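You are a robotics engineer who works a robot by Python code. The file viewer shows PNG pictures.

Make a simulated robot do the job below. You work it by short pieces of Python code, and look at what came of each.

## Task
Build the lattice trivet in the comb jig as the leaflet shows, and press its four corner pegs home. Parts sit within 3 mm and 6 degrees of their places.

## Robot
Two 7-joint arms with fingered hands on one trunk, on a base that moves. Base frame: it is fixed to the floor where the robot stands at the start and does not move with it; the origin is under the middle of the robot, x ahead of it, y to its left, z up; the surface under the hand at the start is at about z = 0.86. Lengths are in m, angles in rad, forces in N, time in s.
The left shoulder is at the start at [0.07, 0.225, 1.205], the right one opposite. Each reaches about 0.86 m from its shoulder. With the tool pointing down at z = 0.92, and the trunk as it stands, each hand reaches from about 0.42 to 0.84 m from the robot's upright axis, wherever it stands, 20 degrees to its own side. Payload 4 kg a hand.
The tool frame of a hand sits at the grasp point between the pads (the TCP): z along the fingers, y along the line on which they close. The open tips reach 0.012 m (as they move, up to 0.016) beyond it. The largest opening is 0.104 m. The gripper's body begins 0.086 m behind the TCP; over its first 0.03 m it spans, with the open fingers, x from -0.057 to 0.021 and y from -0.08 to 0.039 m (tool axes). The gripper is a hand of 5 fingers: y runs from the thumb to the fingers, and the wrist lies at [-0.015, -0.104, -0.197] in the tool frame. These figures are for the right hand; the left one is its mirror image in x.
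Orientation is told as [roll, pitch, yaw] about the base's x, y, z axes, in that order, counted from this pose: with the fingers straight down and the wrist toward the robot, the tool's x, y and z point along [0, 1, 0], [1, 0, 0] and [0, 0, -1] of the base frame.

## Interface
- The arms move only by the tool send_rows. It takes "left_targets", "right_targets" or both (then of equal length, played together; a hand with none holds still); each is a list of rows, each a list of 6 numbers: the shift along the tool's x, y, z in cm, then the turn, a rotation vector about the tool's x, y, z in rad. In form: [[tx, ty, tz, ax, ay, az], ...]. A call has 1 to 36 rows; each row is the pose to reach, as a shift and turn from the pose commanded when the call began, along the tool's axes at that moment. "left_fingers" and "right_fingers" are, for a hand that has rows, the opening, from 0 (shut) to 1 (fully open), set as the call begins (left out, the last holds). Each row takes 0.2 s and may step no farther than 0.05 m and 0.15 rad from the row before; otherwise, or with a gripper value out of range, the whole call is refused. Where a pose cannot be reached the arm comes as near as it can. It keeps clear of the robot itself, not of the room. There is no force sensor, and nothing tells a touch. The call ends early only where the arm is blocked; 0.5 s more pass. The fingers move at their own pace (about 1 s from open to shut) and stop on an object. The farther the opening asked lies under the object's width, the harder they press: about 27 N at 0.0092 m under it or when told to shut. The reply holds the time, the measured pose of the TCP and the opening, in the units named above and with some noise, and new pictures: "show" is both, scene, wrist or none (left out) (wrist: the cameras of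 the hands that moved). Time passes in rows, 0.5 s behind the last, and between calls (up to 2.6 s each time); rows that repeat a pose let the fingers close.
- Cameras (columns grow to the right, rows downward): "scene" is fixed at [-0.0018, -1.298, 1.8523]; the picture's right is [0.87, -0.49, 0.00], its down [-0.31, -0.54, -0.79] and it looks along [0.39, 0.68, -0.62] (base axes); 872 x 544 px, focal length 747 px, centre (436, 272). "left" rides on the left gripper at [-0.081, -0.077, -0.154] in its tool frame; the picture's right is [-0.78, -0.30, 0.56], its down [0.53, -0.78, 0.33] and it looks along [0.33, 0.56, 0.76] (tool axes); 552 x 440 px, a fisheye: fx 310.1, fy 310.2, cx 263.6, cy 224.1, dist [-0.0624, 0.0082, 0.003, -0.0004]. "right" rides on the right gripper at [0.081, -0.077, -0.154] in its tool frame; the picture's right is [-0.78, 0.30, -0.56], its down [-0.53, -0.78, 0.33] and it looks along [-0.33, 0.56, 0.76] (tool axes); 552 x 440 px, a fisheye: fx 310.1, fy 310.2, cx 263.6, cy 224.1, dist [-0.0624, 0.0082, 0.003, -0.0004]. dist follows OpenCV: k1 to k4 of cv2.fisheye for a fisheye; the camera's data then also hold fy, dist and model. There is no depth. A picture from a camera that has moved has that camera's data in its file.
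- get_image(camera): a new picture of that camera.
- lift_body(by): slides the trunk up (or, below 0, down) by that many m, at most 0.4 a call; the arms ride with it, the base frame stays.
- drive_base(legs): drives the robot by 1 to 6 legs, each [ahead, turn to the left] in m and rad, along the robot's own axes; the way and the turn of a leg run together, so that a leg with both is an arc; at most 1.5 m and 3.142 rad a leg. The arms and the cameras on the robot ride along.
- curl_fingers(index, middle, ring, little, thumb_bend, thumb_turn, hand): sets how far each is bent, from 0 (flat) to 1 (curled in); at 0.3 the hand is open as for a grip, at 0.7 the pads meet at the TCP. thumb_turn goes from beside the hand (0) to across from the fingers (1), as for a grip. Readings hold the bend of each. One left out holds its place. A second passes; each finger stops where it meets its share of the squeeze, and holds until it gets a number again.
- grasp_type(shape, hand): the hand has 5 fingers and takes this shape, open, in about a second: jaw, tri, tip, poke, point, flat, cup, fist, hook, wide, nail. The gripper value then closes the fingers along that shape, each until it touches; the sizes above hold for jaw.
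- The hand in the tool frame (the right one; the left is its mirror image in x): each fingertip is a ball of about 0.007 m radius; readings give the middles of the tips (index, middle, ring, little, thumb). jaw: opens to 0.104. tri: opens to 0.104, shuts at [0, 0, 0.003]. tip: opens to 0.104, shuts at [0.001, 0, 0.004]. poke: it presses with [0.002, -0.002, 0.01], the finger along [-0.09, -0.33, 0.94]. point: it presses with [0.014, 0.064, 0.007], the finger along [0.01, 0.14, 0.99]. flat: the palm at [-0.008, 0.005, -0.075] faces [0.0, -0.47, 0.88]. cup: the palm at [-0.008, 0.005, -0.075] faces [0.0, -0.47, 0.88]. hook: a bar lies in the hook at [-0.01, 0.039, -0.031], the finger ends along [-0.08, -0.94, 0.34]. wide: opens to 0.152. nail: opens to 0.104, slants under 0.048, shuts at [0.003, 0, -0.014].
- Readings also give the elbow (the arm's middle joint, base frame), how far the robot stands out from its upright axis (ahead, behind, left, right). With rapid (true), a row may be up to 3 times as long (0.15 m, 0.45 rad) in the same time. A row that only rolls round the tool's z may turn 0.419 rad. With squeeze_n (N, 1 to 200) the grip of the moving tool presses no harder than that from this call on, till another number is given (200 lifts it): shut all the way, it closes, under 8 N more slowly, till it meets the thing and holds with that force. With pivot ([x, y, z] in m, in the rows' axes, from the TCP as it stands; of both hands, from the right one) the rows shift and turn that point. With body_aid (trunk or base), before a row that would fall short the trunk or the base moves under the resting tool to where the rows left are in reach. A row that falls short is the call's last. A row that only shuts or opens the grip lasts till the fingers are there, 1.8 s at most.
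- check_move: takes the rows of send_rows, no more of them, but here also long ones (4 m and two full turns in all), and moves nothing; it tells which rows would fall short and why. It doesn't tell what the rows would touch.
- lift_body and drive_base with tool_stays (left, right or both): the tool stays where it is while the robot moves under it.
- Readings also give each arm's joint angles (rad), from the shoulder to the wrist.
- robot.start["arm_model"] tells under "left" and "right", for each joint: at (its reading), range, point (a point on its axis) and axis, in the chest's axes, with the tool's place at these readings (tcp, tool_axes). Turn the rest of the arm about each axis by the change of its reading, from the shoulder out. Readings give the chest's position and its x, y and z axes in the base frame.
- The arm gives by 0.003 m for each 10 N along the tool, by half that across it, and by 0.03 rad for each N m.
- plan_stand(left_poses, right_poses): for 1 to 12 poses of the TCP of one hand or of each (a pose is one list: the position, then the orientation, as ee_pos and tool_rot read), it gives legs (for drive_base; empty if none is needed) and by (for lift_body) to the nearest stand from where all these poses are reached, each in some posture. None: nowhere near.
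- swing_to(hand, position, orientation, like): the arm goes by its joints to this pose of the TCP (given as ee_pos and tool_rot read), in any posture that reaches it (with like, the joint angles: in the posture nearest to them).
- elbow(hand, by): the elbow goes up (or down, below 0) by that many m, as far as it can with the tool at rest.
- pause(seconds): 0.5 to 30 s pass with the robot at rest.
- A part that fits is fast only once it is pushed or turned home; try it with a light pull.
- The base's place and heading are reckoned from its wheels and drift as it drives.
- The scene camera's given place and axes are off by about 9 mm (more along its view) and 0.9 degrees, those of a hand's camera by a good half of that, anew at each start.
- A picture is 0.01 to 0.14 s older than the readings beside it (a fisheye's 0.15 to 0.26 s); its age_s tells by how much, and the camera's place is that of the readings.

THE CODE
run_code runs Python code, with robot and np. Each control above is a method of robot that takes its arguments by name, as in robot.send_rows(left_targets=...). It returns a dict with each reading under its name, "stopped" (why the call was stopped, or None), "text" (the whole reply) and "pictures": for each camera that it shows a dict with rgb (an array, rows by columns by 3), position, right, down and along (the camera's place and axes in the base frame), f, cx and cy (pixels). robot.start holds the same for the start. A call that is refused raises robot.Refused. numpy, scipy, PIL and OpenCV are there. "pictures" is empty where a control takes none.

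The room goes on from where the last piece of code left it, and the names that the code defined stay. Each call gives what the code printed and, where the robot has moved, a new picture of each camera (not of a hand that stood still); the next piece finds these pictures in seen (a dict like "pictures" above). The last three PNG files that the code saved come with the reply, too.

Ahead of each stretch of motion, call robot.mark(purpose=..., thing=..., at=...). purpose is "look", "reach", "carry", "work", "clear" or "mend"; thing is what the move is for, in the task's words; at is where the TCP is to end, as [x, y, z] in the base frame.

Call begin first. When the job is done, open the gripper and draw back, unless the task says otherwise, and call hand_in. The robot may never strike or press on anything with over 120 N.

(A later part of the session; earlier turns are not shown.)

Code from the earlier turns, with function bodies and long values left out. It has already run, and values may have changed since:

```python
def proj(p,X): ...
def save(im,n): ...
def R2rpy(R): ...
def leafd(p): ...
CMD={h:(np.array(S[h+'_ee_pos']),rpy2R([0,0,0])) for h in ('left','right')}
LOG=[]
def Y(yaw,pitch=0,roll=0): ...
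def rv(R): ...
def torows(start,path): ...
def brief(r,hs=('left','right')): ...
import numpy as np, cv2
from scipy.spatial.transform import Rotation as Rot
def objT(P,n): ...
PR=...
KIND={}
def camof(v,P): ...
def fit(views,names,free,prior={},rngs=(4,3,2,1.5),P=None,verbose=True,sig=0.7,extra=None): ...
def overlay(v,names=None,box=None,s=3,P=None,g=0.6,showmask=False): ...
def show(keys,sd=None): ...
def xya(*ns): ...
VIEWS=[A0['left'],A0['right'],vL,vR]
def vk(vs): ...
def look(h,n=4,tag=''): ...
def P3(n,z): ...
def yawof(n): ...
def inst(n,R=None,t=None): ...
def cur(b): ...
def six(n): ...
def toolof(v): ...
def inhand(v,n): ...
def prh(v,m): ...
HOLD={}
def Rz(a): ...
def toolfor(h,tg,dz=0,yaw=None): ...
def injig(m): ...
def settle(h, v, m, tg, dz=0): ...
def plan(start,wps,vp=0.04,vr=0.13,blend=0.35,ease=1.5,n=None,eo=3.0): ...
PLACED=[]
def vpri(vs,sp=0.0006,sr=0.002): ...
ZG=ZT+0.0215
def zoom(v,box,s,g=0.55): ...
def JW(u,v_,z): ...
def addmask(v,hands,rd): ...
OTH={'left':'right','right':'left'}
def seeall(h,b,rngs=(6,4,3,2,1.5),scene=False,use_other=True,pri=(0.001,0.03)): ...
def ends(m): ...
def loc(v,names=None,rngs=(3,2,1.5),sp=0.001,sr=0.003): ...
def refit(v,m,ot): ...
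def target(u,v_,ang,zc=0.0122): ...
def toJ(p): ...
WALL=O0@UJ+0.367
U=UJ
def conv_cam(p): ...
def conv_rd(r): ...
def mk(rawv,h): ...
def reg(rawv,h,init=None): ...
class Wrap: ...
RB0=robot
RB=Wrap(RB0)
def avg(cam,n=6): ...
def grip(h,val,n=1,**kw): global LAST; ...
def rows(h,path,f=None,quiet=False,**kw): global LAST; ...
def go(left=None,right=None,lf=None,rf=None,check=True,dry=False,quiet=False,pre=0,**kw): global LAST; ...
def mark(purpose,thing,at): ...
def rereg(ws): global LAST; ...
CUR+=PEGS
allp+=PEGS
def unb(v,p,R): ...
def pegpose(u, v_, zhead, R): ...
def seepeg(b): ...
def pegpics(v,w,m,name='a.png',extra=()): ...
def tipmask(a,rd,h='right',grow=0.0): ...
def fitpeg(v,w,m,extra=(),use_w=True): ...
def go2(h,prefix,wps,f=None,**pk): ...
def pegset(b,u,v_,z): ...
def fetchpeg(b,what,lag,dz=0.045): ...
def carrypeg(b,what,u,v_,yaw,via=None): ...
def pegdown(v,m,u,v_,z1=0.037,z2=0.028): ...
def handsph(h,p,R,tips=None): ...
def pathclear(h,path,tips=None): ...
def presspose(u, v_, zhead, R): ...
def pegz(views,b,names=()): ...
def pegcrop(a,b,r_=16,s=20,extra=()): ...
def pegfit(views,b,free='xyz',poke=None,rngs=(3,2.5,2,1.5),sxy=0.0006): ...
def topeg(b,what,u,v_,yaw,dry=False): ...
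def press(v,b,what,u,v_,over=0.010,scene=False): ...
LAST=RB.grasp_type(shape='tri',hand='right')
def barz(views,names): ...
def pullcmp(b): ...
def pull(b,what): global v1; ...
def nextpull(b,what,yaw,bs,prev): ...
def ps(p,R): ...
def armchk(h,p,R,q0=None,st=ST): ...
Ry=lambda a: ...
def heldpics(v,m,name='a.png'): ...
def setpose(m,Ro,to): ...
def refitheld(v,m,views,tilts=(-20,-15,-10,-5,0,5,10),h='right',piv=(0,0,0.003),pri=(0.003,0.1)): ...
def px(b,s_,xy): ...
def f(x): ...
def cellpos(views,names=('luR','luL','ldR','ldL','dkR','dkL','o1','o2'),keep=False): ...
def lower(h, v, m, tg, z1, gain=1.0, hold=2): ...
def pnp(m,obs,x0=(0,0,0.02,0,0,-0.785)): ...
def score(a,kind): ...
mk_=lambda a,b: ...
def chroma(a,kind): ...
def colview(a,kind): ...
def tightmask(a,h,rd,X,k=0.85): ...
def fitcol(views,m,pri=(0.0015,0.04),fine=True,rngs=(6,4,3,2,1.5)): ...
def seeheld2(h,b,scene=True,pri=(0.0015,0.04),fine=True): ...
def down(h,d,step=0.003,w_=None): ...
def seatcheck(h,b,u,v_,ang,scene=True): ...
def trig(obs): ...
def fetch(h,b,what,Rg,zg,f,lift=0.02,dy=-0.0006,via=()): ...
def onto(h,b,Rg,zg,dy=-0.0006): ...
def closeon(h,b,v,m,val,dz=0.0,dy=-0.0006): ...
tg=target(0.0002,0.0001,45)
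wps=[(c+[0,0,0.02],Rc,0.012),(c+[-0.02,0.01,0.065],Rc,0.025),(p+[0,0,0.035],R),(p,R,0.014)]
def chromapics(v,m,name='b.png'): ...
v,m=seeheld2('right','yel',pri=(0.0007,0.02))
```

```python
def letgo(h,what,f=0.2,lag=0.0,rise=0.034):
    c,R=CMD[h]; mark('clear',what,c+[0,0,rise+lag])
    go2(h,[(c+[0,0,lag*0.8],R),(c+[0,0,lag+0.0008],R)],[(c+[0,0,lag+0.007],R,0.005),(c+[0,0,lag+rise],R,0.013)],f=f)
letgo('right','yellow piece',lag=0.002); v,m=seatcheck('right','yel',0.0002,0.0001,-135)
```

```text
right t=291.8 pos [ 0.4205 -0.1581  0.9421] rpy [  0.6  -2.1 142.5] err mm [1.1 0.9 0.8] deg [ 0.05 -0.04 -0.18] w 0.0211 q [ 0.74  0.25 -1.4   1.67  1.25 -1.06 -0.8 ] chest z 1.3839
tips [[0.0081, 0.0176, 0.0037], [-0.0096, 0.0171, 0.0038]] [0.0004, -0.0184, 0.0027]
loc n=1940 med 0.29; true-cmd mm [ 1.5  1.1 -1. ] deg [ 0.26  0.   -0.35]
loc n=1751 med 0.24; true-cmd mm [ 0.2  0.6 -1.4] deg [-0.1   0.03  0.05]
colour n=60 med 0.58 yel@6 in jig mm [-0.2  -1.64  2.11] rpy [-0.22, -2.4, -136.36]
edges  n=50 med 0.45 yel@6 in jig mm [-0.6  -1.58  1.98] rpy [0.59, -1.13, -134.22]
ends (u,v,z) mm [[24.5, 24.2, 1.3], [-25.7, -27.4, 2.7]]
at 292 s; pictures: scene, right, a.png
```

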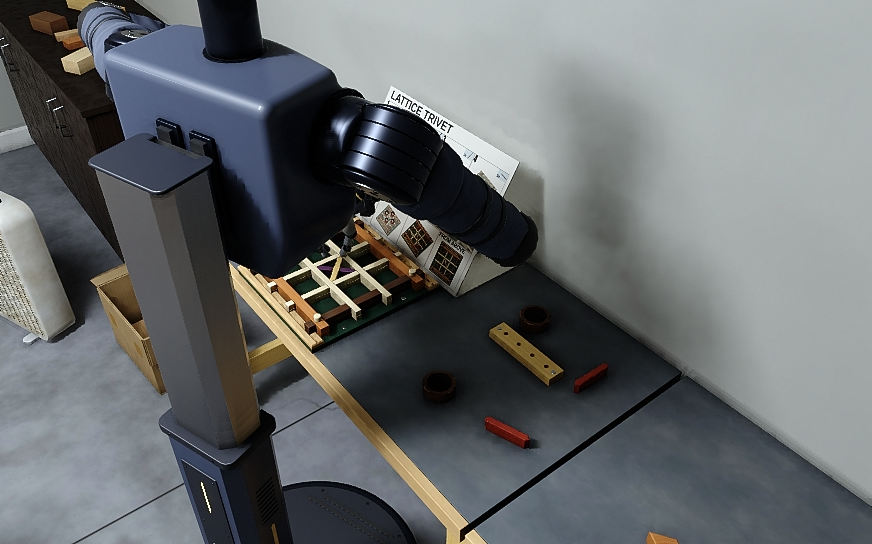

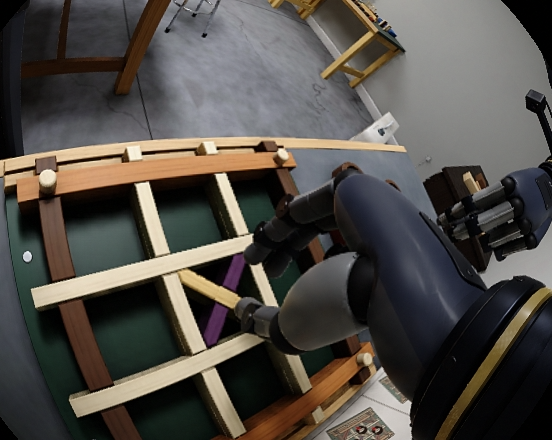

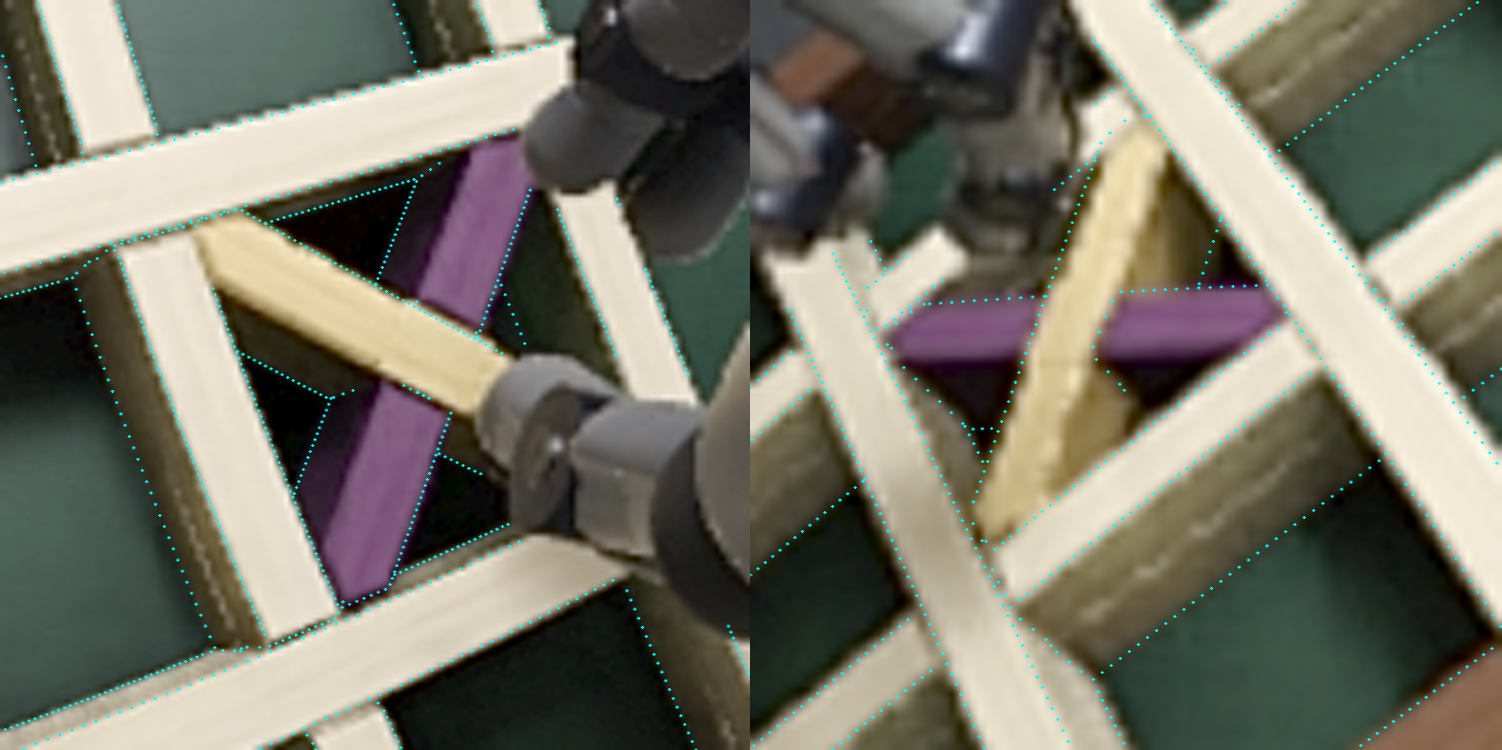

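```python
w,s=seeall.ot
def seatfit(b,u,v_,ang,views):
    c_,R_=target(u,v_,ang,0.0006); m=cur(b); setpose(m,R_,c_); fr=[k for k in six(m) if not(KIND[m]=='ring' and k[-1]=='a')]
    for a in views: a['objs']=list(CUR)
    fit(views,[m],fr,{k:(PR[k],{'x':.0004,'y':.0004,'z':.003,'a':.01,'r':.015,'p':.03}[k[-1]]) for k in fr},rngs=(2.5,2,1.5),verbose=False); print('n=%d med %.2f'%(len(fit.e),np.median(np.abs(fit.e))),end=' '); injig(m); return m
m=seatfit('yel',0.0002,0.0001,-135,[v,w,s]); seatfit('pur',0.0002,0.0001,-45,[v,w,s]); PLACED.append(m); heldpics(v,m)
for b in('rd1','rd2','rd3','rd4','rg1','rg2','rg3','rg4'): print(b,toJ(P3(b,0)),round(yawof(b),1))
JY=7.95
def drysq(h,items):
    wps=[]
    for p,R in items: wps+=[(p+[0,0,0.06],R),(p,R),(p+[0,0,0.06],R)]
    go(**{h:wps},vp=0.12,vr=0.3,dry=True,ease=0.01,eo=0.01,blend=0.01)
for h,b,py,cell,cy in(('right','rd4',26,(-.072,-.072),53),('left','rd1',-123,(.072,.072),-127),('right','rd3',97,(.072,-.072),143),('left','rd2',-85,(-.072,.072),-37)):
    print('---',h,b); A=(P3(b,ZG),Y(py)); B=(JW(*cell,0.895),Y(cy)); armchk(h,*A); armchk(h,*B); pathclear(h,[A,B]); drysq(h,[A,B])
```

```text
n=62 med 0.29 yel@6 in jig mm [0.27 0.16 0.72] rpy [0.43, 0.48, -134.63]
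n=71 med 0.29 pur@9 in jig mm [-0.27 -0.25  0.37] rpy [0.88, -0.08, -45.12]
rd1 [0.094 0.214 0.   ] -32.7
rd2 [-0.026  0.189  0.   ] 5.9
rd3 [ 0.207 -0.516  0.   ] 6.8
rd4 [ 0.006 -0.515  0.   ] 116.5
rg1 [-0.048  0.364  0.   ] 0.0
rg2 [-0.082  0.264  0.   ] 0.0
rg3 [-0.02  -0.366  0.   ] 0.0
rg4 [ 0.235 -0.342  0.   ] 0.0
--- right rd4
e 0.0001 margin 0.42 body 0.235 world 0.049 q [-0.52  1.51 -1.1   2.1  -1.   -0.87  2.34] elbow [-0.029 -0.702  1.347] wrist [-0.089 -0.561  1.077]
e 0.0000 margin 0.49 body 0.099 world 0.063 q [-0.16  0.26 -1.2   2.02 -0.5  -1.25  0.79] elbow [-0.145 -0.466  1.064] wrist [-0.135 -0.157  1.092]
clearance mm leaflet 194 wall 310 other arm 231 at rows [1 0 1] of 2
13 rows; every row is in reach
right 
--- left rd1
e 0.0001 margin 0.47 body 0.270 world 0.032 q [ 0.98  0.58 -1.48  0.89  1.8  -1.54 -2.39] elbow [-0.098  0.27   1.227] wrist [0.174 0.283 1.077]
e 0.0000 margin 0.62 body 0.267 world 0.054 q [ 0.98  0.55 -1.56  1.33  1.76 -1.39 -2.01] elbow [-0.095  0.264  1.222] wrist [0.156 0.135 1.092]
clearance mm leaflet 41 wall 146 other arm 13 at rows [0 0 1] of 2
6 rows; every row is in reach
left 
--- right rd3
e 0.0001 margin 0.56 body 0.335 world 0.049 q [ 0.12  1.32 -0.85  1.39  2.3  -0.8  -1.85] elbow [ 1.00e-03 -6.79e-01  1.29e+00] wrist [ 0.22  -0.62   1.077]
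e 0.0000 margin 0.83 body 0.222 world 0.054 q [ 0.7   0.43 -1.33  1.58  1.36 -1.07 -1.1 ] elbow [ 0.104 -0.435  1.152] wrist [ 0.157 -0.135  1.092]
clearance mm leaflet 66 wall 99 other arm 203 at rows [1 0 1] of 2
11 rows; every row is in reach
right 
--- left rd2
e 0.0000 margin 0.94 body 0.307 world 0.049 q [ 0.73  1.08 -1.44  1.57  1.92 -0.98 -1.81] elbow [-0.253  0.342  1.259] wrist [-0.006  0.293  1.077]
e 0.0000 margin 0.38 body 0.197 world 0.063 q [ 0.82  1.2  -1.92  2.13  0.24 -0.34  0.52] elbow [-0.279  0.352  1.286] wrist [-0.135  0.156  1.092]
clearance mm leaflet 146 wall 326 other arm 16 at rows [0 0 1] of 2
6 rows; every row is in reach
left
at 292 s; pictures: scene, a.png
```

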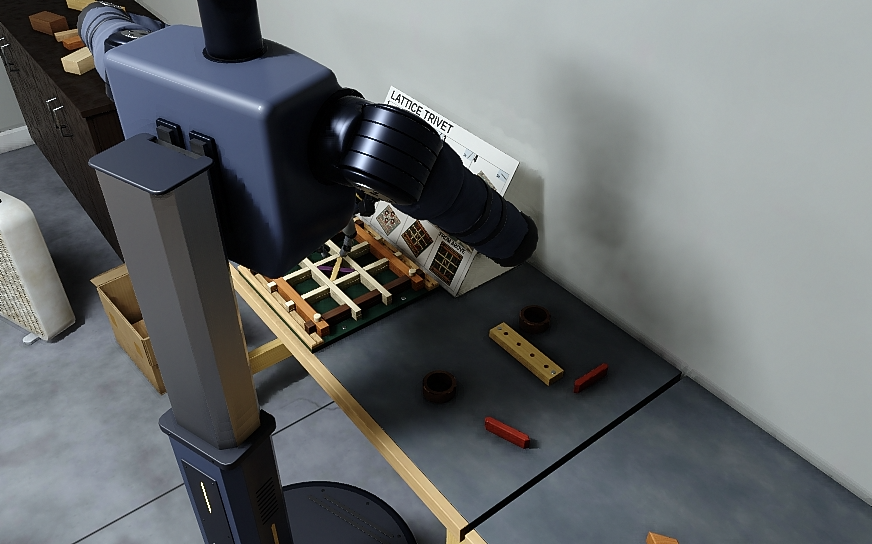

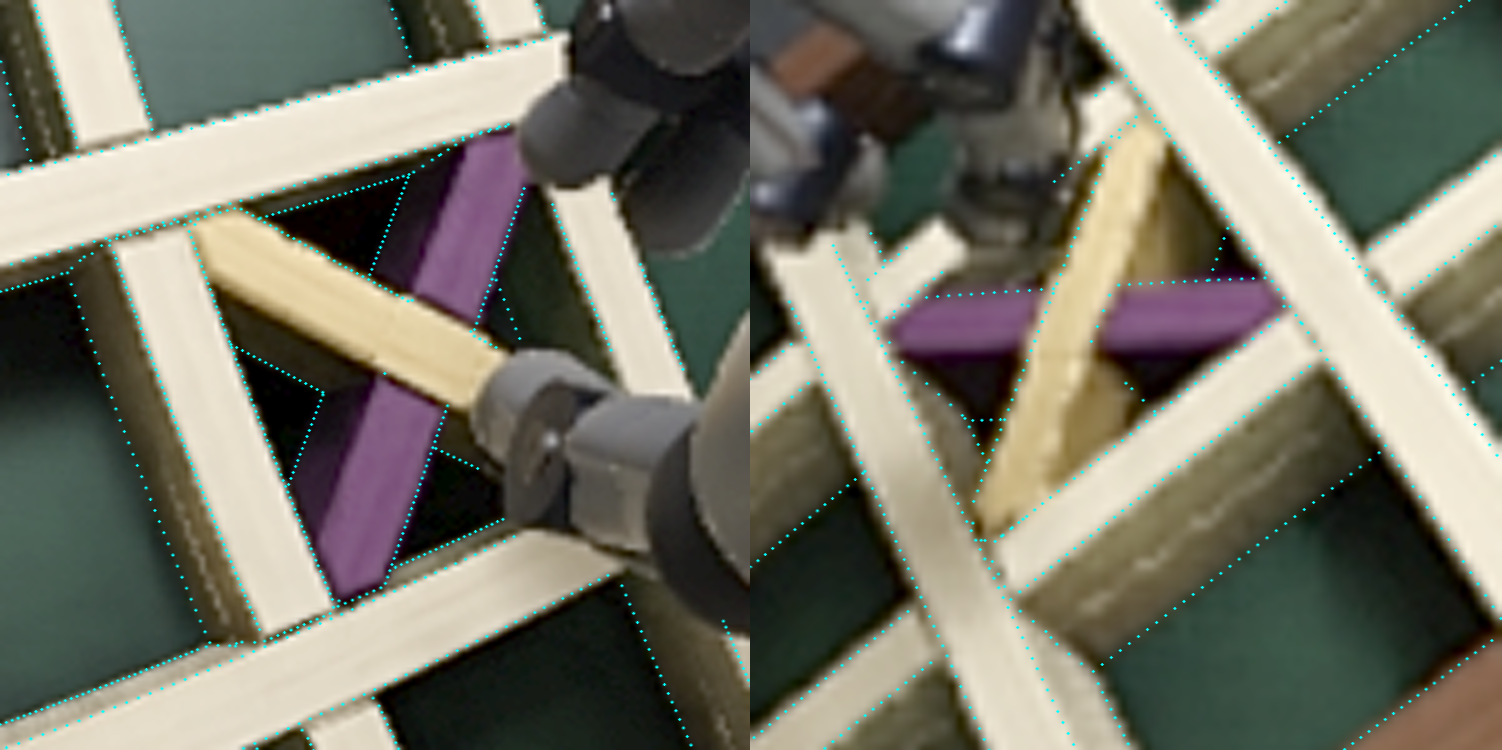

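```python
HS=('left','right')
def rows2(paths,f=None,quiet=False):
    global LAST
    N=max(len(a) for a in paths.values()); paths={h:list(a)+[a[-1]]*(N-len(a)) for h,a in paths.items()}
    args={h+'_targets':torows(CMD[h],paths[h]) for h in paths}
    c=RB0.check_move(**args)
    if not c['text'].startswith('every row is in reach'): print(c['text'][:500]); raise RuntimeError('not in reach')
    if f is not None: args.update({h+'_fingers':float(f) for h in paths})
    r=RB.send_rows(**args); LAST=r
    for h in paths: CMD[h]=paths[h][-1]
    LOG.append((dict(CMD),{k:v for k,v in r.items() if k!='pictures'}))
    if not quiet:
        brief(r,list(paths))
        for h in paths: print('  tips',r[h+'_fingertips'][:2],r[h+'_fingertips'][4])
    if r['stopped']: print(r['text']); raise RuntimeError('stopped')
    return r
def plan2(W,**pk):
    N=max(len(plan(CMD[h],w_,**pk)) for h,w_ in W.items()); return {h:plan(CMD[h],w_,n=N,**pk) for h,w_ in W.items()}
def clear2(paths):
    out=[]
    for (pl,Rl),(pr,Rr) in zip(paths['left'],paths['right']):
        cl,rl=handsph('left',pl,Rl); cr,rr=handsph('right',pr,Rr)
        out.append([(leafd(cl)-rl).min(),(leafd(cr)-rr).min(),(WALL-cl@U-rl).min(),(WALL-cr@U-rr).min(),(np.linalg.norm(cl[:,None]-cr[None],axis=2)-rl[:,None]-rr[None]).min()])
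    print('clearance mm leaflet L %.0f R %.0f wall L %.0f R %.0f hands %.0f'%tuple(np.array(out).min(0)*1e3),len(out),'rows')
def looks(tag):
    V={}
    for h in HS: V[h]=look(h,4,tag); addmask(V[h],[OTH[h]],V[h]['rd'])
    return V
def xyof(m): return xya(m)[:2] if KIND[m]=='ring' else xya(m)
def partpics(V,M,r_=75,s_=5):
    ims=[]
    for h in M:
        V[h]['objs']=list(CUR); u=proj(camof(V[h],PR),objT(PR,M[h])[1]+[0,0,0.008]).round().astype(int); ims.append(overlay(V[h],box=(u[0]-r_,u[1]-r_,u[0]+r_,u[1]+r_),s=s_))
    save(np.concatenate(ims,1),'a.png')
def onto2(B,RG,zg,dy=-0.0006):
    V=looks('over'); W={}
    for h,b in B.items():
        v=V[h]; loc(v); a0=PR[b+'.a']; fr=xyof(b); fit([v],[b],fr,{k:(PR[k],0.002 if k[-1]!='a' else 0.05) for k in fr},rngs=(3,2,1.5)); show(fr)
        Rg=Rz(PR[b+'.a']-a0)@RG[h]; off=Rg@np.array([0,dy,0.003]); off[2]=0; p,R=unb(v,P3(b,zg)-off,Rg); W[h]=[(p+[0,0,0.016],R,0.012),(p,R,0.009)]
    rows2(plan2(W)); V=looks('astride'); M={}
    for h,b in B.items():
        M[h]=m=inst(cur(b)); loc(V[h]); fit([V[h]],[m],xyof(m),rngs=(3,2,1.5)); prh(V[h],m)
    partpics(V,M); return V,M
def close2(B,V,M,val):
    rows2({h:[CMD[h]] for h in B},f=val); V=looks('gripped'); M={}
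    for h,b in B.items():
        v=V[h]; M[h]=m=inst(cur(b)); loc(v); fr=[k for k in six(m) if not(KIND[m]=='ring' and k[-1]=='a')]
        fit([v],[m],fr,{k:(PR[k],{'z':0.0003,'x':0.001,'y':0.001,'a':0.03,'r':0.02,'p':0.01}[k[-1]]) for k in fr},rngs=(3,2,1.5)); prh(v,m); show(fr); HOLD[h]=inhand(v,m)
    partpics(V,M); return V,M
def sceneview(rd):
    s=avg('scene',3); s['objs']=list(CUR); s['id']=1000+len(VIEWS); addmask(s,['left','right'],rd)
    fit([s],[c for c in CUR if c in allp],vk([s]),vpri([s],0.0003,0.001),rngs=(2,1.5),verbose=False); return s
def see2(B,pri=(0.0012,0.03),colour=True):
    V=looks('held'); M={}
    for h,b in B.items():
        t,Rh=HOLD[h]; p,R=toolof(V[h]); M[h]=inst(cur(b),R@Rh,p+R@t-R@Rh@[0,0,0.012])
    for h in HS: loc(V[h])
    rd=dict(V['left']['rd'])
    for h in HS: p,R=toolof(V[h]); rd[h+'_ee_pos']=p; rd[h+'_tool_rot']=R2rpy(R)
    ims=[]
    for h,b in B.items():
        t,Rh=HOLD[h]; p,R=toolof(V[h]); m=M[h]; setpose(m,R@Rh,p+R@t-R@Rh@[0,0,0.012]); o=dict(V[OTH[h]]); tightmask(o,h,rd,p)
        if colour: fitcol([V[h],o],m,pri)
        else:
            fr=[k for k in six(m) if k[-1]!='a']; fit([V[h],o],[m],fr,{k:(PR[k],pri[0] if k[-1] in'xyz' else pri[1]) for k in fr},rngs=(3,2,1.5),verbose=False); print('n=%d med %.2f'%(len(fit.e),np.median(np.abs(fit.e))),end=' '); injig(m)
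        prh(V[h],m); ends(m); col=[]
        for a,r_,s_ in((V[h],75,4),(o,50,6)):
            a['objs']=list(CUR); u=proj(camof(a,PR),objT(PR,m)[1]+[0,0,0.006]).round().astype(int); col.append(overlay(a,box=(u[0]-r_,u[1]-r_,u[0]+r_,u[1]+r_),s=s_))
        ims.append(np.concatenate(col,1))
    save(np.concatenate(ims,0),'a.png'); return V,M
def lower2(V,M,TG,z1,gain=1.0):
    paths={}
    for h,m in M.items():
        v=V[h]; p,R=settle(h,v,m,TG[h],z1); pt,_=toolof(v); p[2]+=0.5*(pt[2]-v['rd'][h+'_ee_pos'][2]); c,Rc=CMD[h]; w_=gain*rv(R@Rc.T); R=Rot.from_rotvec(w_).as_matrix()@Rc
        print(h,'move mm',np.round((p-c)*1e3,1),'deg',np.round(np.degrees(w_),2)); path=[]
        for a in (0.65,1.0):
            q=c+(p-c)*a; q[2]=c[2]-0.0003*a; path.append((q,Rot.from_rotvec(w_*a).as_matrix()@Rc))
        d=path[-1][0][2]-p[2]; k=0
        while d>0.003: d-=0.002 if k<4 else 0.0028; k+=1; path.append((p+[0,0,d],R))
        paths[h]=path+[(p+[0,0,d*0.2],R),(p,R)]
    return rows2(paths)
vv=[q for q in VIEWS if q.get('tag')=='pur held'][0]; save(zoom(vv,(275,60,375,190),8,0.8),'a.png')
```

```text
at 292 s; pictures: a.png
```

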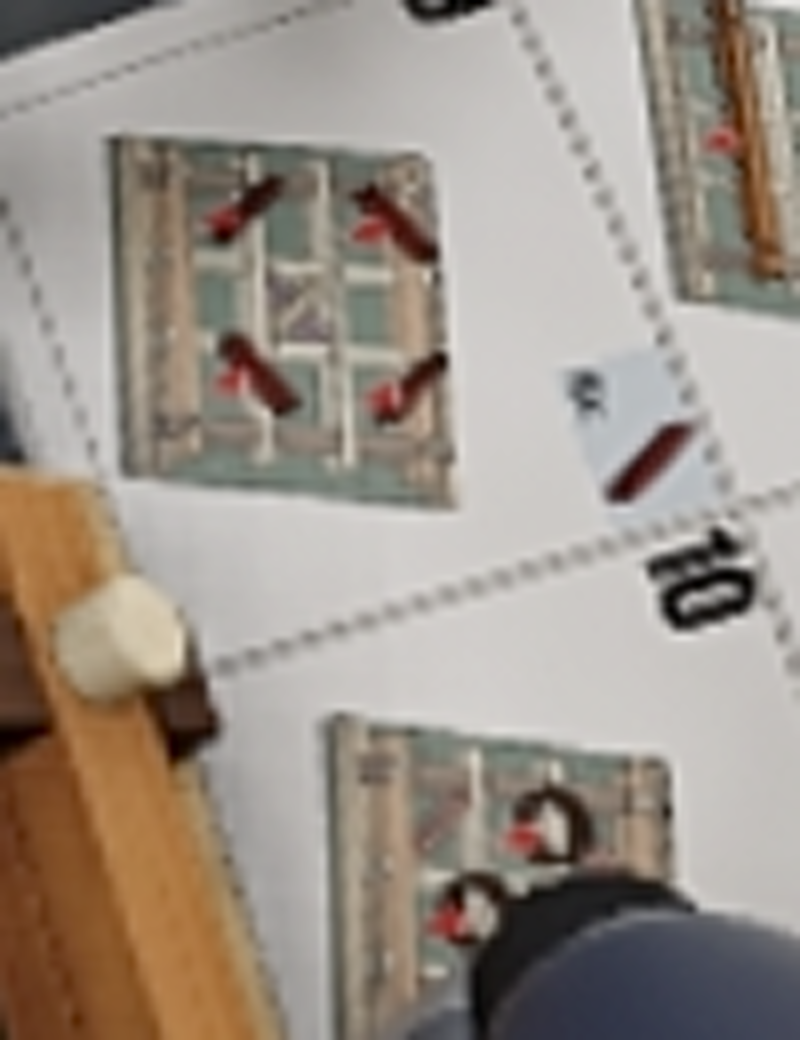

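```python
def fetch2(B,RG,zg,f,what,first=None,pre=0):
    W={}
    for h,b in B.items():
        pg=P3(b,zg); W[h]=(first[h] if first else [])+[(pg+[0,0,0.062],RG[h]),(pg+[0,0,0.028],RG[h],0.016)]
    P=plan2(W); clear2(P); mark('reach',what,P3(B['right'],zg)); rows2(P,f=f)
    return onto2(B,RG,zg)
B={'left':'rd1','right':'rd4'}; RG={'left':Y(yawof('rd1')-90,-4),'right':Y(yawof('rd4')-90,-4)}
V,M=fetch2(B,RG,ZG+0.001,0.24,'first two red braces')
```

```text
clearance mm leaflet L 52 R 151 wall L 138 R 235 hands 132 21 rows
left t=296.3 pos [0.4868 0.067  0.9084] rpy [-1.000e-01 -4.100e+00 -1.227e+02] err mm [ 1.3 -0.5 -0.7] deg [-0.04  0.16 -0.06] w 0.0229 q [ 1.16  0.57 -1.8   0.87  2.11 -1.53 -2.45] chest z 1.3837
right t=296.3 pos [ 0.4972 -0.6664  0.908 ] rpy [ 0.2 -3.6 26.4] err mm [-1.2  0.2 -1.1] deg [ 0.03  0.45 -0.09] w 0.0245 q [-0.79  1.57 -0.9   2.17 -1.1  -0.99  2.41] chest z 1.3837
  tips [[-0.0092, 0.0204, 0.0035], [0.0089, 0.0201, 0.0038]] [0.0012, -0.021, 0.0031]
  tips [[0.0085, 0.0201, 0.0039], [-0.0095, 0.0184, 0.0039]] [-0.0005, -0.0196, 0.0028]
loc n=1459 med 0.30; true-cmd mm [1.2 0.3 0.6] deg [ 0.    0.02 -0.01]
n 65 med|e| 0.13
rd1.x=485.51 rd1.y=67.89 rd1.a=-32.27
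loc n=557 med 0.15; true-cmd mm [-0.  -0.3  0.3] deg [ 0.05  0.31 -0.27]
n 58 med|e| 0.11
rd4.x=498.18 rd4.y=-666.31 rd4.a=116.51
left t=297.8 pos [0.4849 0.0675 0.8802] rpy [-1.000e-01 -4.200e+00 -1.223e+02] err mm [ 0.8  0.2 -0.8] deg [-0.09  0.21 -0.06] w 0.0229 q [ 1.1   0.52 -1.79  0.76  2.1  -1.52 -2.5 ] chest z 1.3837
right t=297.8 pos [ 0.497  -0.6655  0.8807] rpy [-0.2 -4.  26.3] err mm [-1.6  0.4 -0.7] deg [-0.15  0.2  -0.48] w 0.0245 q [-0.76  1.47 -0.88  2.08 -1.1  -0.92  2.37] chest z 1.3837
  tips [[-0.0092, 0.0204, 0.0035], [0.0089, 0.0201, 0.0038]] [0.0012, -0.021, 0.0031]
  tips [[0.0085, 0.0201, 0.0039], [-0.0095, 0.0184, 0.0039]] [-0.0005, -0.0196, 0.0028]
loc n=1465 med 0.30; true-cmd mm [1.3 0.1 0.4] deg [-0.05  0.16  0.08]
n 64 med|e| 0.16
in hand mm [-0.22 -1.33  9.49] axis [ 1.      0.0012 -0.0015] up [-0.0016  0.0718 -0.9974]
loc n=465 med 0.11; true-cmd mm [-0.3 -0.4  0.3] deg [-0.1   0.09 -0.66]
n 55 med|e| 0.14
in hand mm [ 0.4  -1.01  9.83] axis [ 1.     -0.0064 -0.0047] up [-0.0042  0.0719 -0.9974]
at 298 s; pictures: scene, right, left, a.png
```

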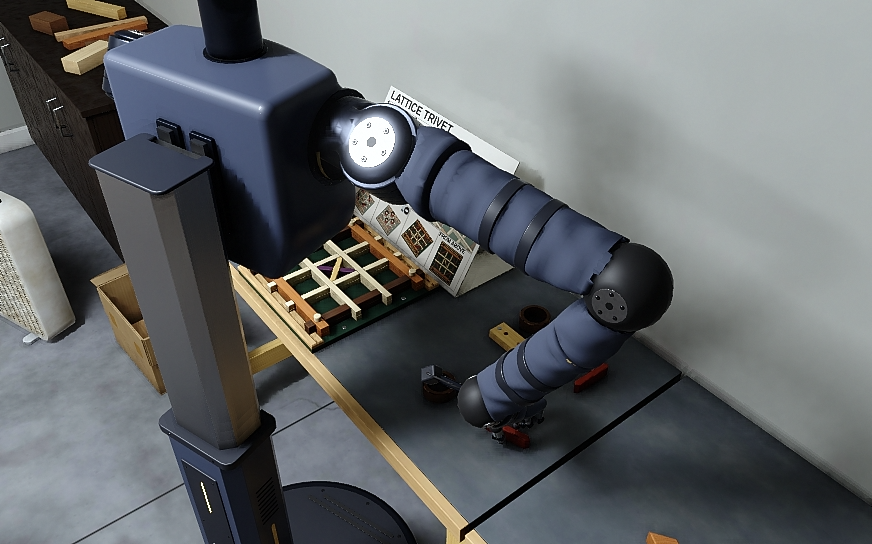

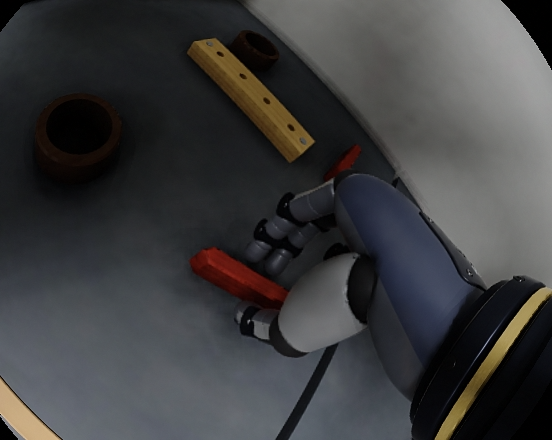

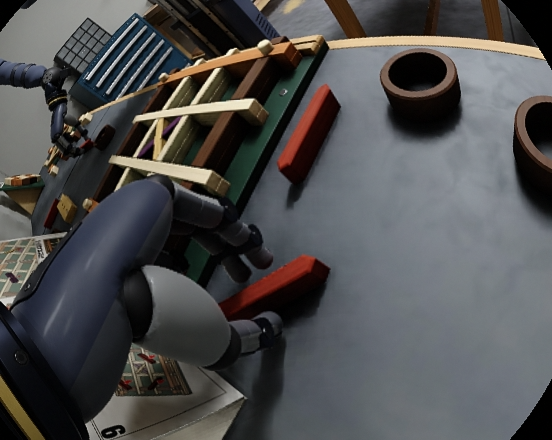

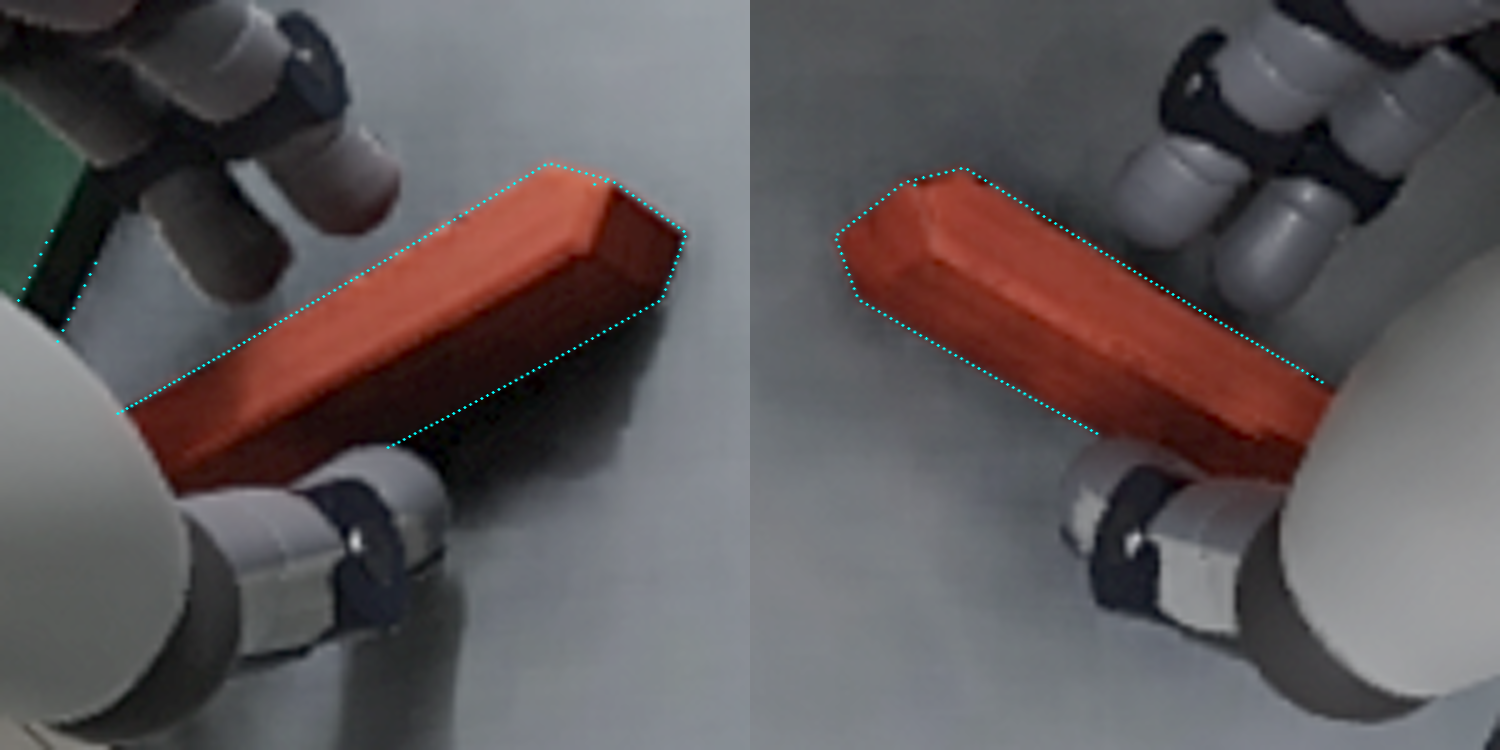

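```python
V,M=close2(B,V,M,0.048)
def carry2(TG,YW,dz=0.030,via={}):
    W={}
    for h in TG:
        p,R=toolfor(h,TG[h],dz,YW[h]); c,Rc=CMD[h]; d=(p-c)*[1,1,0]; d/=np.linalg.norm(d)
        W[h]=[(c+[0,0,0.02],Rc,0.012),(c+d*0.008+[0,0,0.068],Rc,0.025)]+via.get(h,[])+[(p+[0,0,0.028],R),(p,R,0.014)]
    P=plan2(W); clear2(P)
    for h in TG:
        t,Rh=HOLD[h]; print(h,[(int(a[0]*1e3),int(a[1]*1e3),int((a[2]-0.883)*1e3)) for a in [toJ(p+R@t) for p,R in P[h]]])
    return P
TG={'left':target(0.0722,0.0722,-45),'right':target(-0.0720,-0.0720,-45)}; P=carry2(TG,{'left':-127,'right':53})
```

```text
left t=299.1 pos [0.485  0.0677 0.8803] rpy [-1.000e-01 -4.100e+00 -1.224e+02] err mm [ 0.9  0.4 -0.7] deg [-0.04  0.18 -0.18] w 0.0087 q [ 1.1   0.52 -1.79  0.76  2.1  -1.52 -2.5 ] chest z 1.3837
right t=299.1 pos [ 0.497  -0.6655  0.8808] rpy [-0.2 -4.  26.3] err mm [-1.6  0.4 -0.6] deg [-0.15  0.2  -0.48] w 0.0097 q [-0.76  1.47 -0.88  2.08 -1.1  -0.93  2.37] chest z 1.3837
  tips [[-0.0076, 0.011, 0.0038], [0.0088, 0.0106, 0.0034]] [0.0008, -0.0111, 0.0033]
  tips [[0.0075, 0.0106, 0.0041], [-0.009, 0.0117, 0.0035]] [-0.0008, -0.0104, 0.0018]
loc n=1470 med 0.30; true-cmd mm [ 1.4  0.4 -0.2] deg [0.01 0.08 0.05]
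n 45 med|e| 0.11
in hand mm [0.25 0.38 9.  ] axis [ 1.0e+00  8.0e-04 -2.5e-03] up [-0.0025  0.0825 -0.9966]
rd1@2.x=485.31 rd1@2.y=66.79 rd1@2.z=0.08 rd1@2.a=-32.23 rd1@2.r=0.71 rd1@2.p=-0.09
loc n=466 med 0.11; true-cmd mm [-0.2 -0.4 -0.4] deg [-0.12  0.08 -0.67]
n 38 med|e| 0.16
in hand mm [0.42 0.87 9.16] axis [ 0.9992  0.0399 -0.0031] up [-0.0058  0.0692 -0.9976]
rd4@2.x=499.54 rd4@2.y=-665.27 rd4@2.z=0.06 rd4@2.a=113.84 rd4@2.r=-0.15 rd4@2.p=-0.08
clearance mm leaflet L 43 R 201 wall L 140 R 315 hands 130 20 rows
left [(92, 213, -9), (92, 213, -3), (92, 213, 3), (92, 213, 11), (92, 211, 23), (92, 209, 35), (91, 205, 47), (90, 196, 54), (87, 178, 56), (84, 158, 56), (82, 137, 57), (79, 117, 57), (76, 96, 57), (73, 81, 55), (72, 73, 52), (72, 72, 45), (72, 72, 38), (72, 72, 32), (72, 72, 31), (72, 72, 30)]
right [(7, -513, -7), (7, -513, 4), (7, -511, 22), (6, -507, 45), (2, -486, 56), (-4, -448, 56), (-11, -410, 57), (-18, -373, 57), (-25, -335, 57), (-32, -297, 57), (-38, -259, 57), (-45, -221, 57), (-52, -183, 57), (-59, -145, 57), (-66, -107, 57), (-71, -77, 54), (-72, -72, 44), (-72, -72, 34), (-72, -72, 31), (-72, -72, 30)]
at 299 s; pictures: scene, right, left, a.png
```

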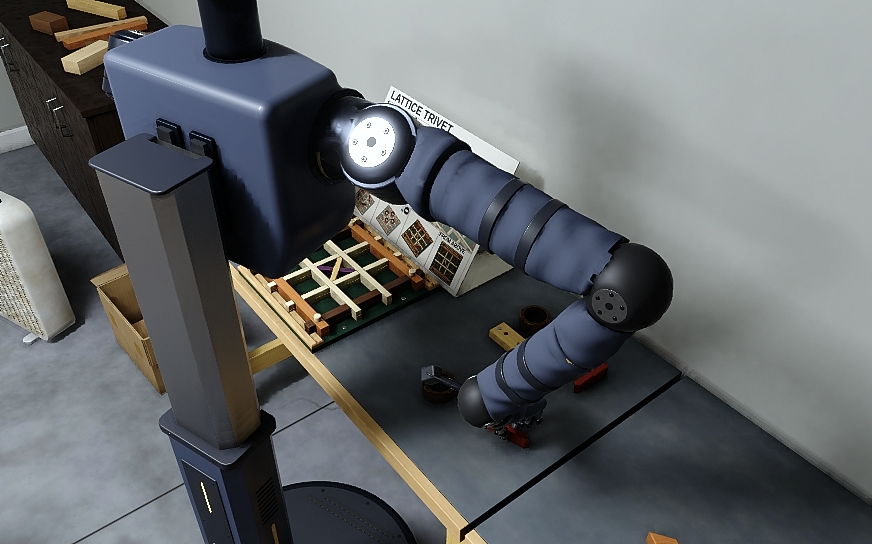

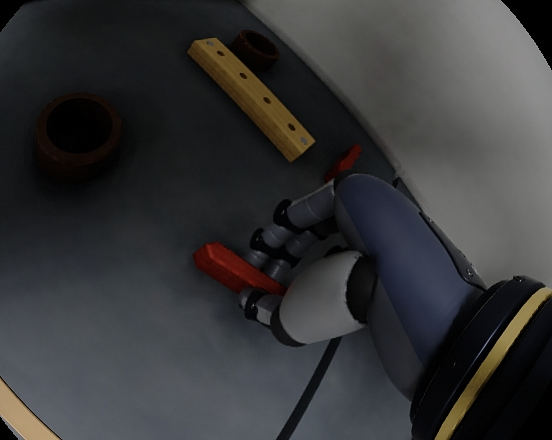

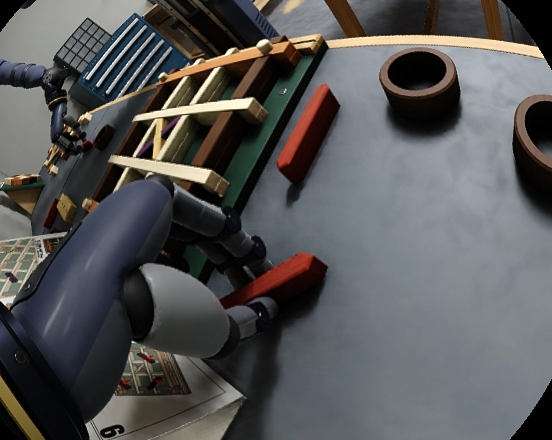

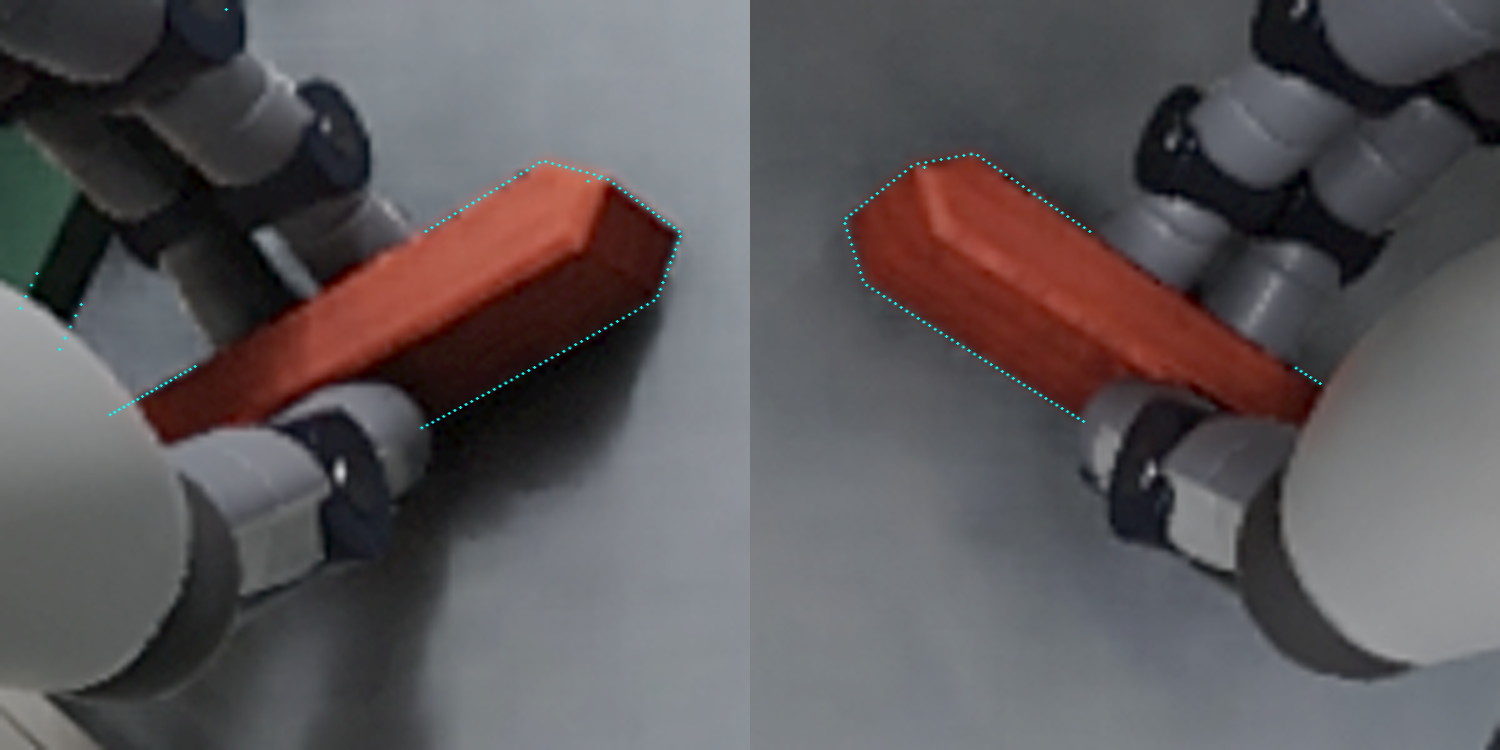

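```python
mark('carry','first two red braces',toolfor('right',TG['right'],0.004,53)[0]); rows2(P); V,M=see2(B); cp=cellpos([V['left'],V['right']])
```

```text
left t=303.6 pos [ 0.4843 -0.0756  0.9216] rpy [  -0.2   -4.6 -126.9] err mm [ 0.5 -0.4 -0.6] deg [ 0.17 -0.03  0.11] w 0.0082 q [ 1.17  0.54 -1.82  1.31  2.05 -1.34 -2.09] chest z 1.3858
right t=303.6 pos [ 0.36   -0.2397  0.9222] rpy [-0.1 -4.2 55. ] err mm [ 0.1  0.7 -0.1] deg [ 0.35  0.02 -0.26] w 0.0092 q [-0.19  0.28 -1.21  2.1  -0.56 -1.24  0.75] chest z 1.3858
  tips [[-0.0085, 0.0114, 0.0035], [0.0087, 0.0103, 0.0036]] [0.0008, -0.0111, 0.0033]
  tips [[0.0091, 0.011, 0.0028], [-0.009, 0.0111, 0.004]] [0.0003, -0.0113, 0.0023]
loc n=1844 med 0.32; true-cmd mm [ 1.8  0.6 -1.2] deg [ 0.11 -0.05  0.12]
loc n=1878 med 0.31; true-cmd mm [1.2 0.7 0.1] deg [ 0.46  0.17 -0.34]
colour n=84 med 0.32 rd1@3 in jig mm [74.21 73.02 29.56] rpy [-1.73, 0.63, -43.88]
edges  n=86 med 0.21 rd1@3 in jig mm [73.98 72.89 29.63] rpy [-1.36, -0.1, -44.67]
in hand mm [-0.07 -0.03  8.52] axis [ 1.     -0.0026 -0.0049] up [-0.0048  0.0568 -0.9984]
ends (u,v,z) mm [[48.4, 98.2, 29.6], [99.6, 47.6, 29.7]]
colour n=79 med 0.25 rd4@3 in jig mm [-70.92 -71.82  31.06] rpy [-3.29, -0.49, 136.31]
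edges  n=80 med 0.18 rd4@3 in jig mm [-71.09 -71.86  30.8 ] rpy [-1.8, -0.69, 136.76]
in hand mm [ 0.28 -0.08  8.8 ] axis [ 0.9999  0.0037 -0.0106] up [-0.0108  0.0427 -0.999 ]
ends (u,v,z) mm [[-44.9, -96.5, 30.4], [-97.3, -47.2, 31.2]]
luR v -36.50 slope deg 0.01 n 159 | luL v 36.41 slope deg 0.10 n 303 | ldR u -36.13 slope deg 0.09 n 380 | ldL u 35.89 slope deg 0.03 n 188 | dkR v -110.86 slope deg -0.03 n 124 | dkL v 111.40 slope deg 0.05 n 426 | o1 u -110.78 slope deg -0.04 n 463 | o2 u 111.15 slope deg 0.01 n 118 |
at 304 s; pictures: scene, right, left, a.png
```

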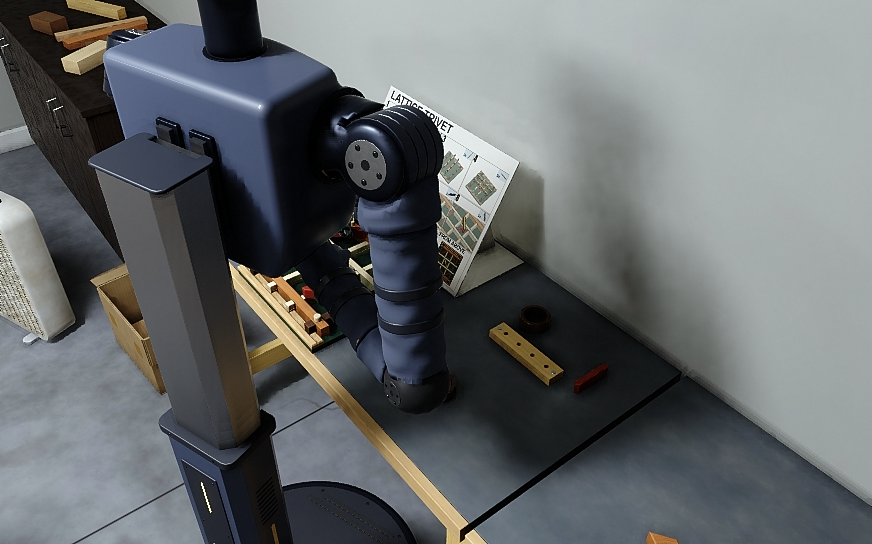

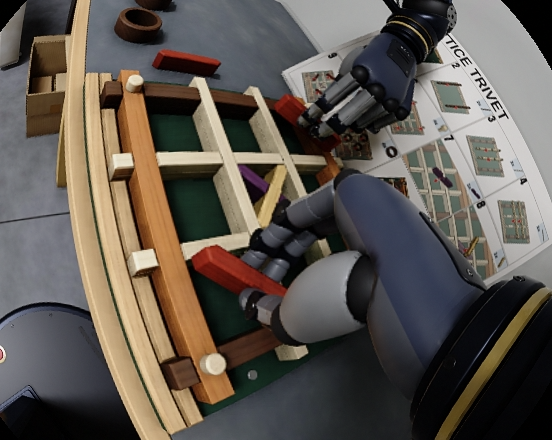

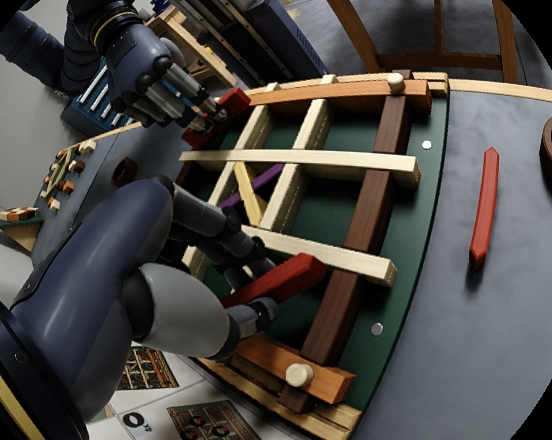

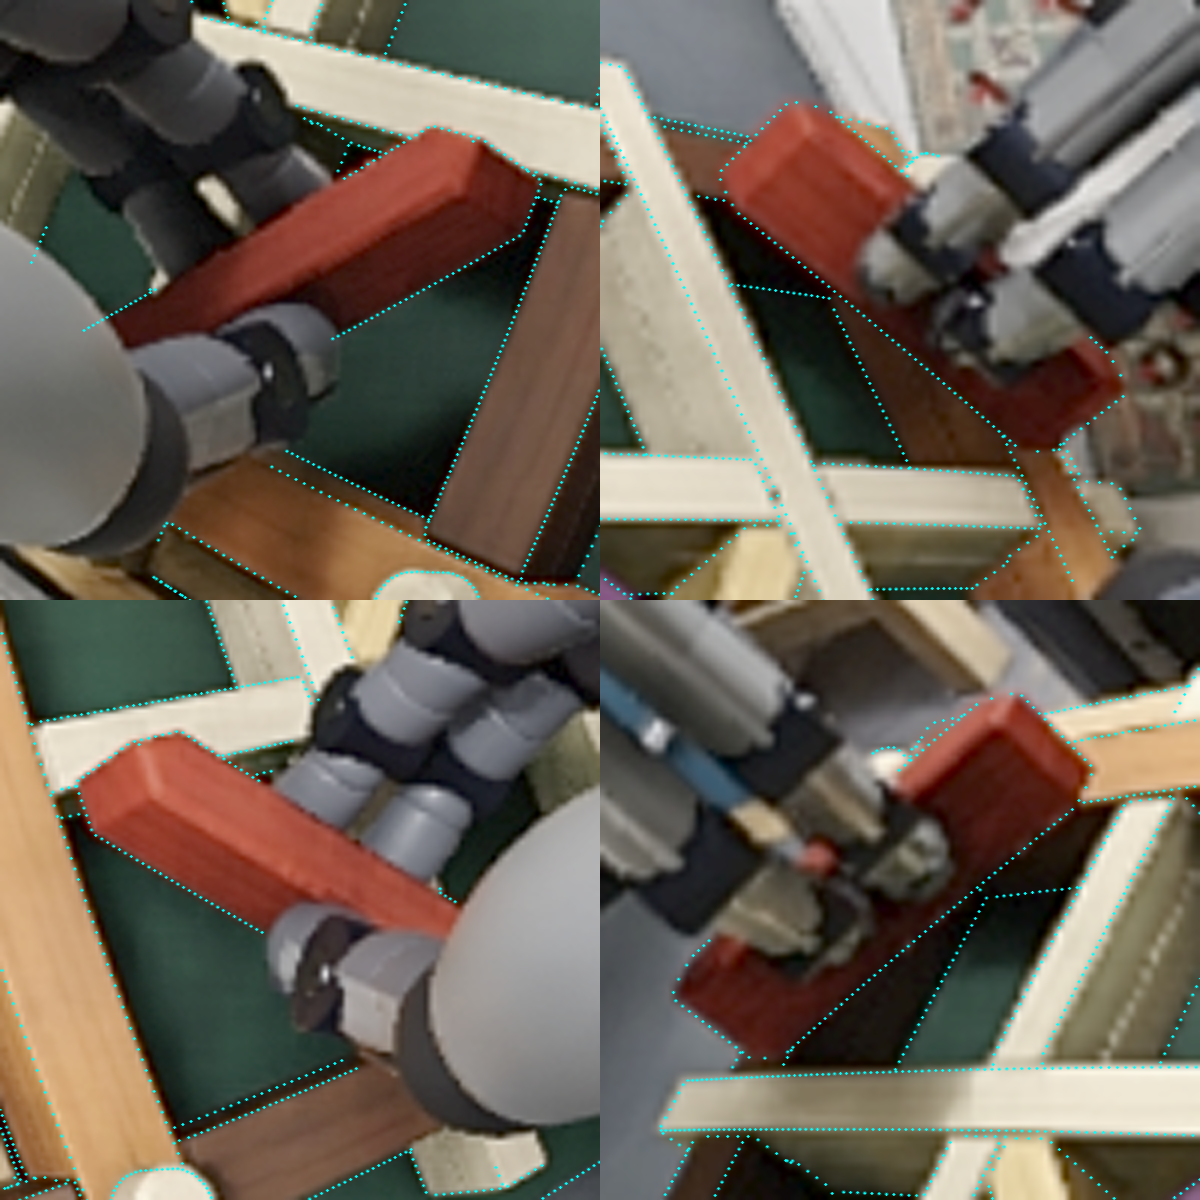

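```python
TG={'left':target(0.0720,0.0724,-45),'right':target(-0.0720,-0.0721,-45)}
lower2(V,M,TG,0.0263); V,M=see2(B,pri=(0.0007,0.02))
```

```text
left move mm [-2.2 -1.2 -3.2] deg [ 1.15 -0.74 -0.33]
right move mm [-0.7  0.3 -4. ] deg [-1.86  0.5  -1.75]
left t=304.7 pos [ 0.4815 -0.0755  0.9178] rpy [  -0.4   -3.3 -127.2] err mm [-0.1  0.9 -1.2] deg [0.13 0.09 0.08] w 0.0082 q [ 1.17  0.55 -1.83  1.33  2.02 -1.32 -2.07] chest z 1.3858
right t=304.7 pos [ 0.359  -0.2383  0.9188] rpy [-0.9 -2.3 53.6] err mm [-0.2  1.8  0.4] deg [0.24 0.01 0.07] w 0.0092 q [-0.19  0.25 -1.2   2.09 -0.56 -1.28  0.74] chest z 1.3858
  tips [[-0.0085, 0.0114, 0.0035], [0.0087, 0.0103, 0.0036]] [0.0008, -0.0111, 0.0033]
  tips [[0.0091, 0.011, 0.0028], [-0.009, 0.0111, 0.004]] [0.0003, -0.0113, 0.0023]
loc n=1842 med 0.34; true-cmd mm [1.2 0.9 0. ] deg [0.02 0.15 0.03]
loc n=1844 med 0.32; true-cmd mm [1.4 0.6 0.7] deg [0.48 0.15 0.07]
colour n=85 med 0.42 rd1@4 in jig mm [71.52 72.8  27.55] rpy [-1.02, 0.62, -44.16]
edges  n=86 med 0.29 rd1@4 in jig mm [71.4  72.69 27.52] rpy [-0.27, -0.01, -45.0]
in hand mm [-0.02 -0.04  8.62] axis [ 1.     -0.0042 -0.0071] up [-0.0069  0.0556 -0.9984]
ends (u,v,z) mm [[45.9, 98.1, 27.5], [96.9, 47.2, 27.5]]
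colour n=79 med 0.35 rd4@4 in jig mm [-71.82 -71.99  27.69] rpy [-1.12, -0.51, 135.43]
edges  n=80 med 0.19 rd4@4 in jig mm [-72.03 -72.12  27.57] rpy [-0.3, -0.48, 135.42]
in hand mm [ 0.37 -0.25  8.6 ] axis [ 0.9998  0.0039 -0.0186] up [-0.0188  0.0377 -0.9991]
ends (u,v,z) mm [[-46.4, -97.4, 27.3], [-97.7, -46.9, 27.9]]
at 305 s; pictures: scene, right, left, a.png
```

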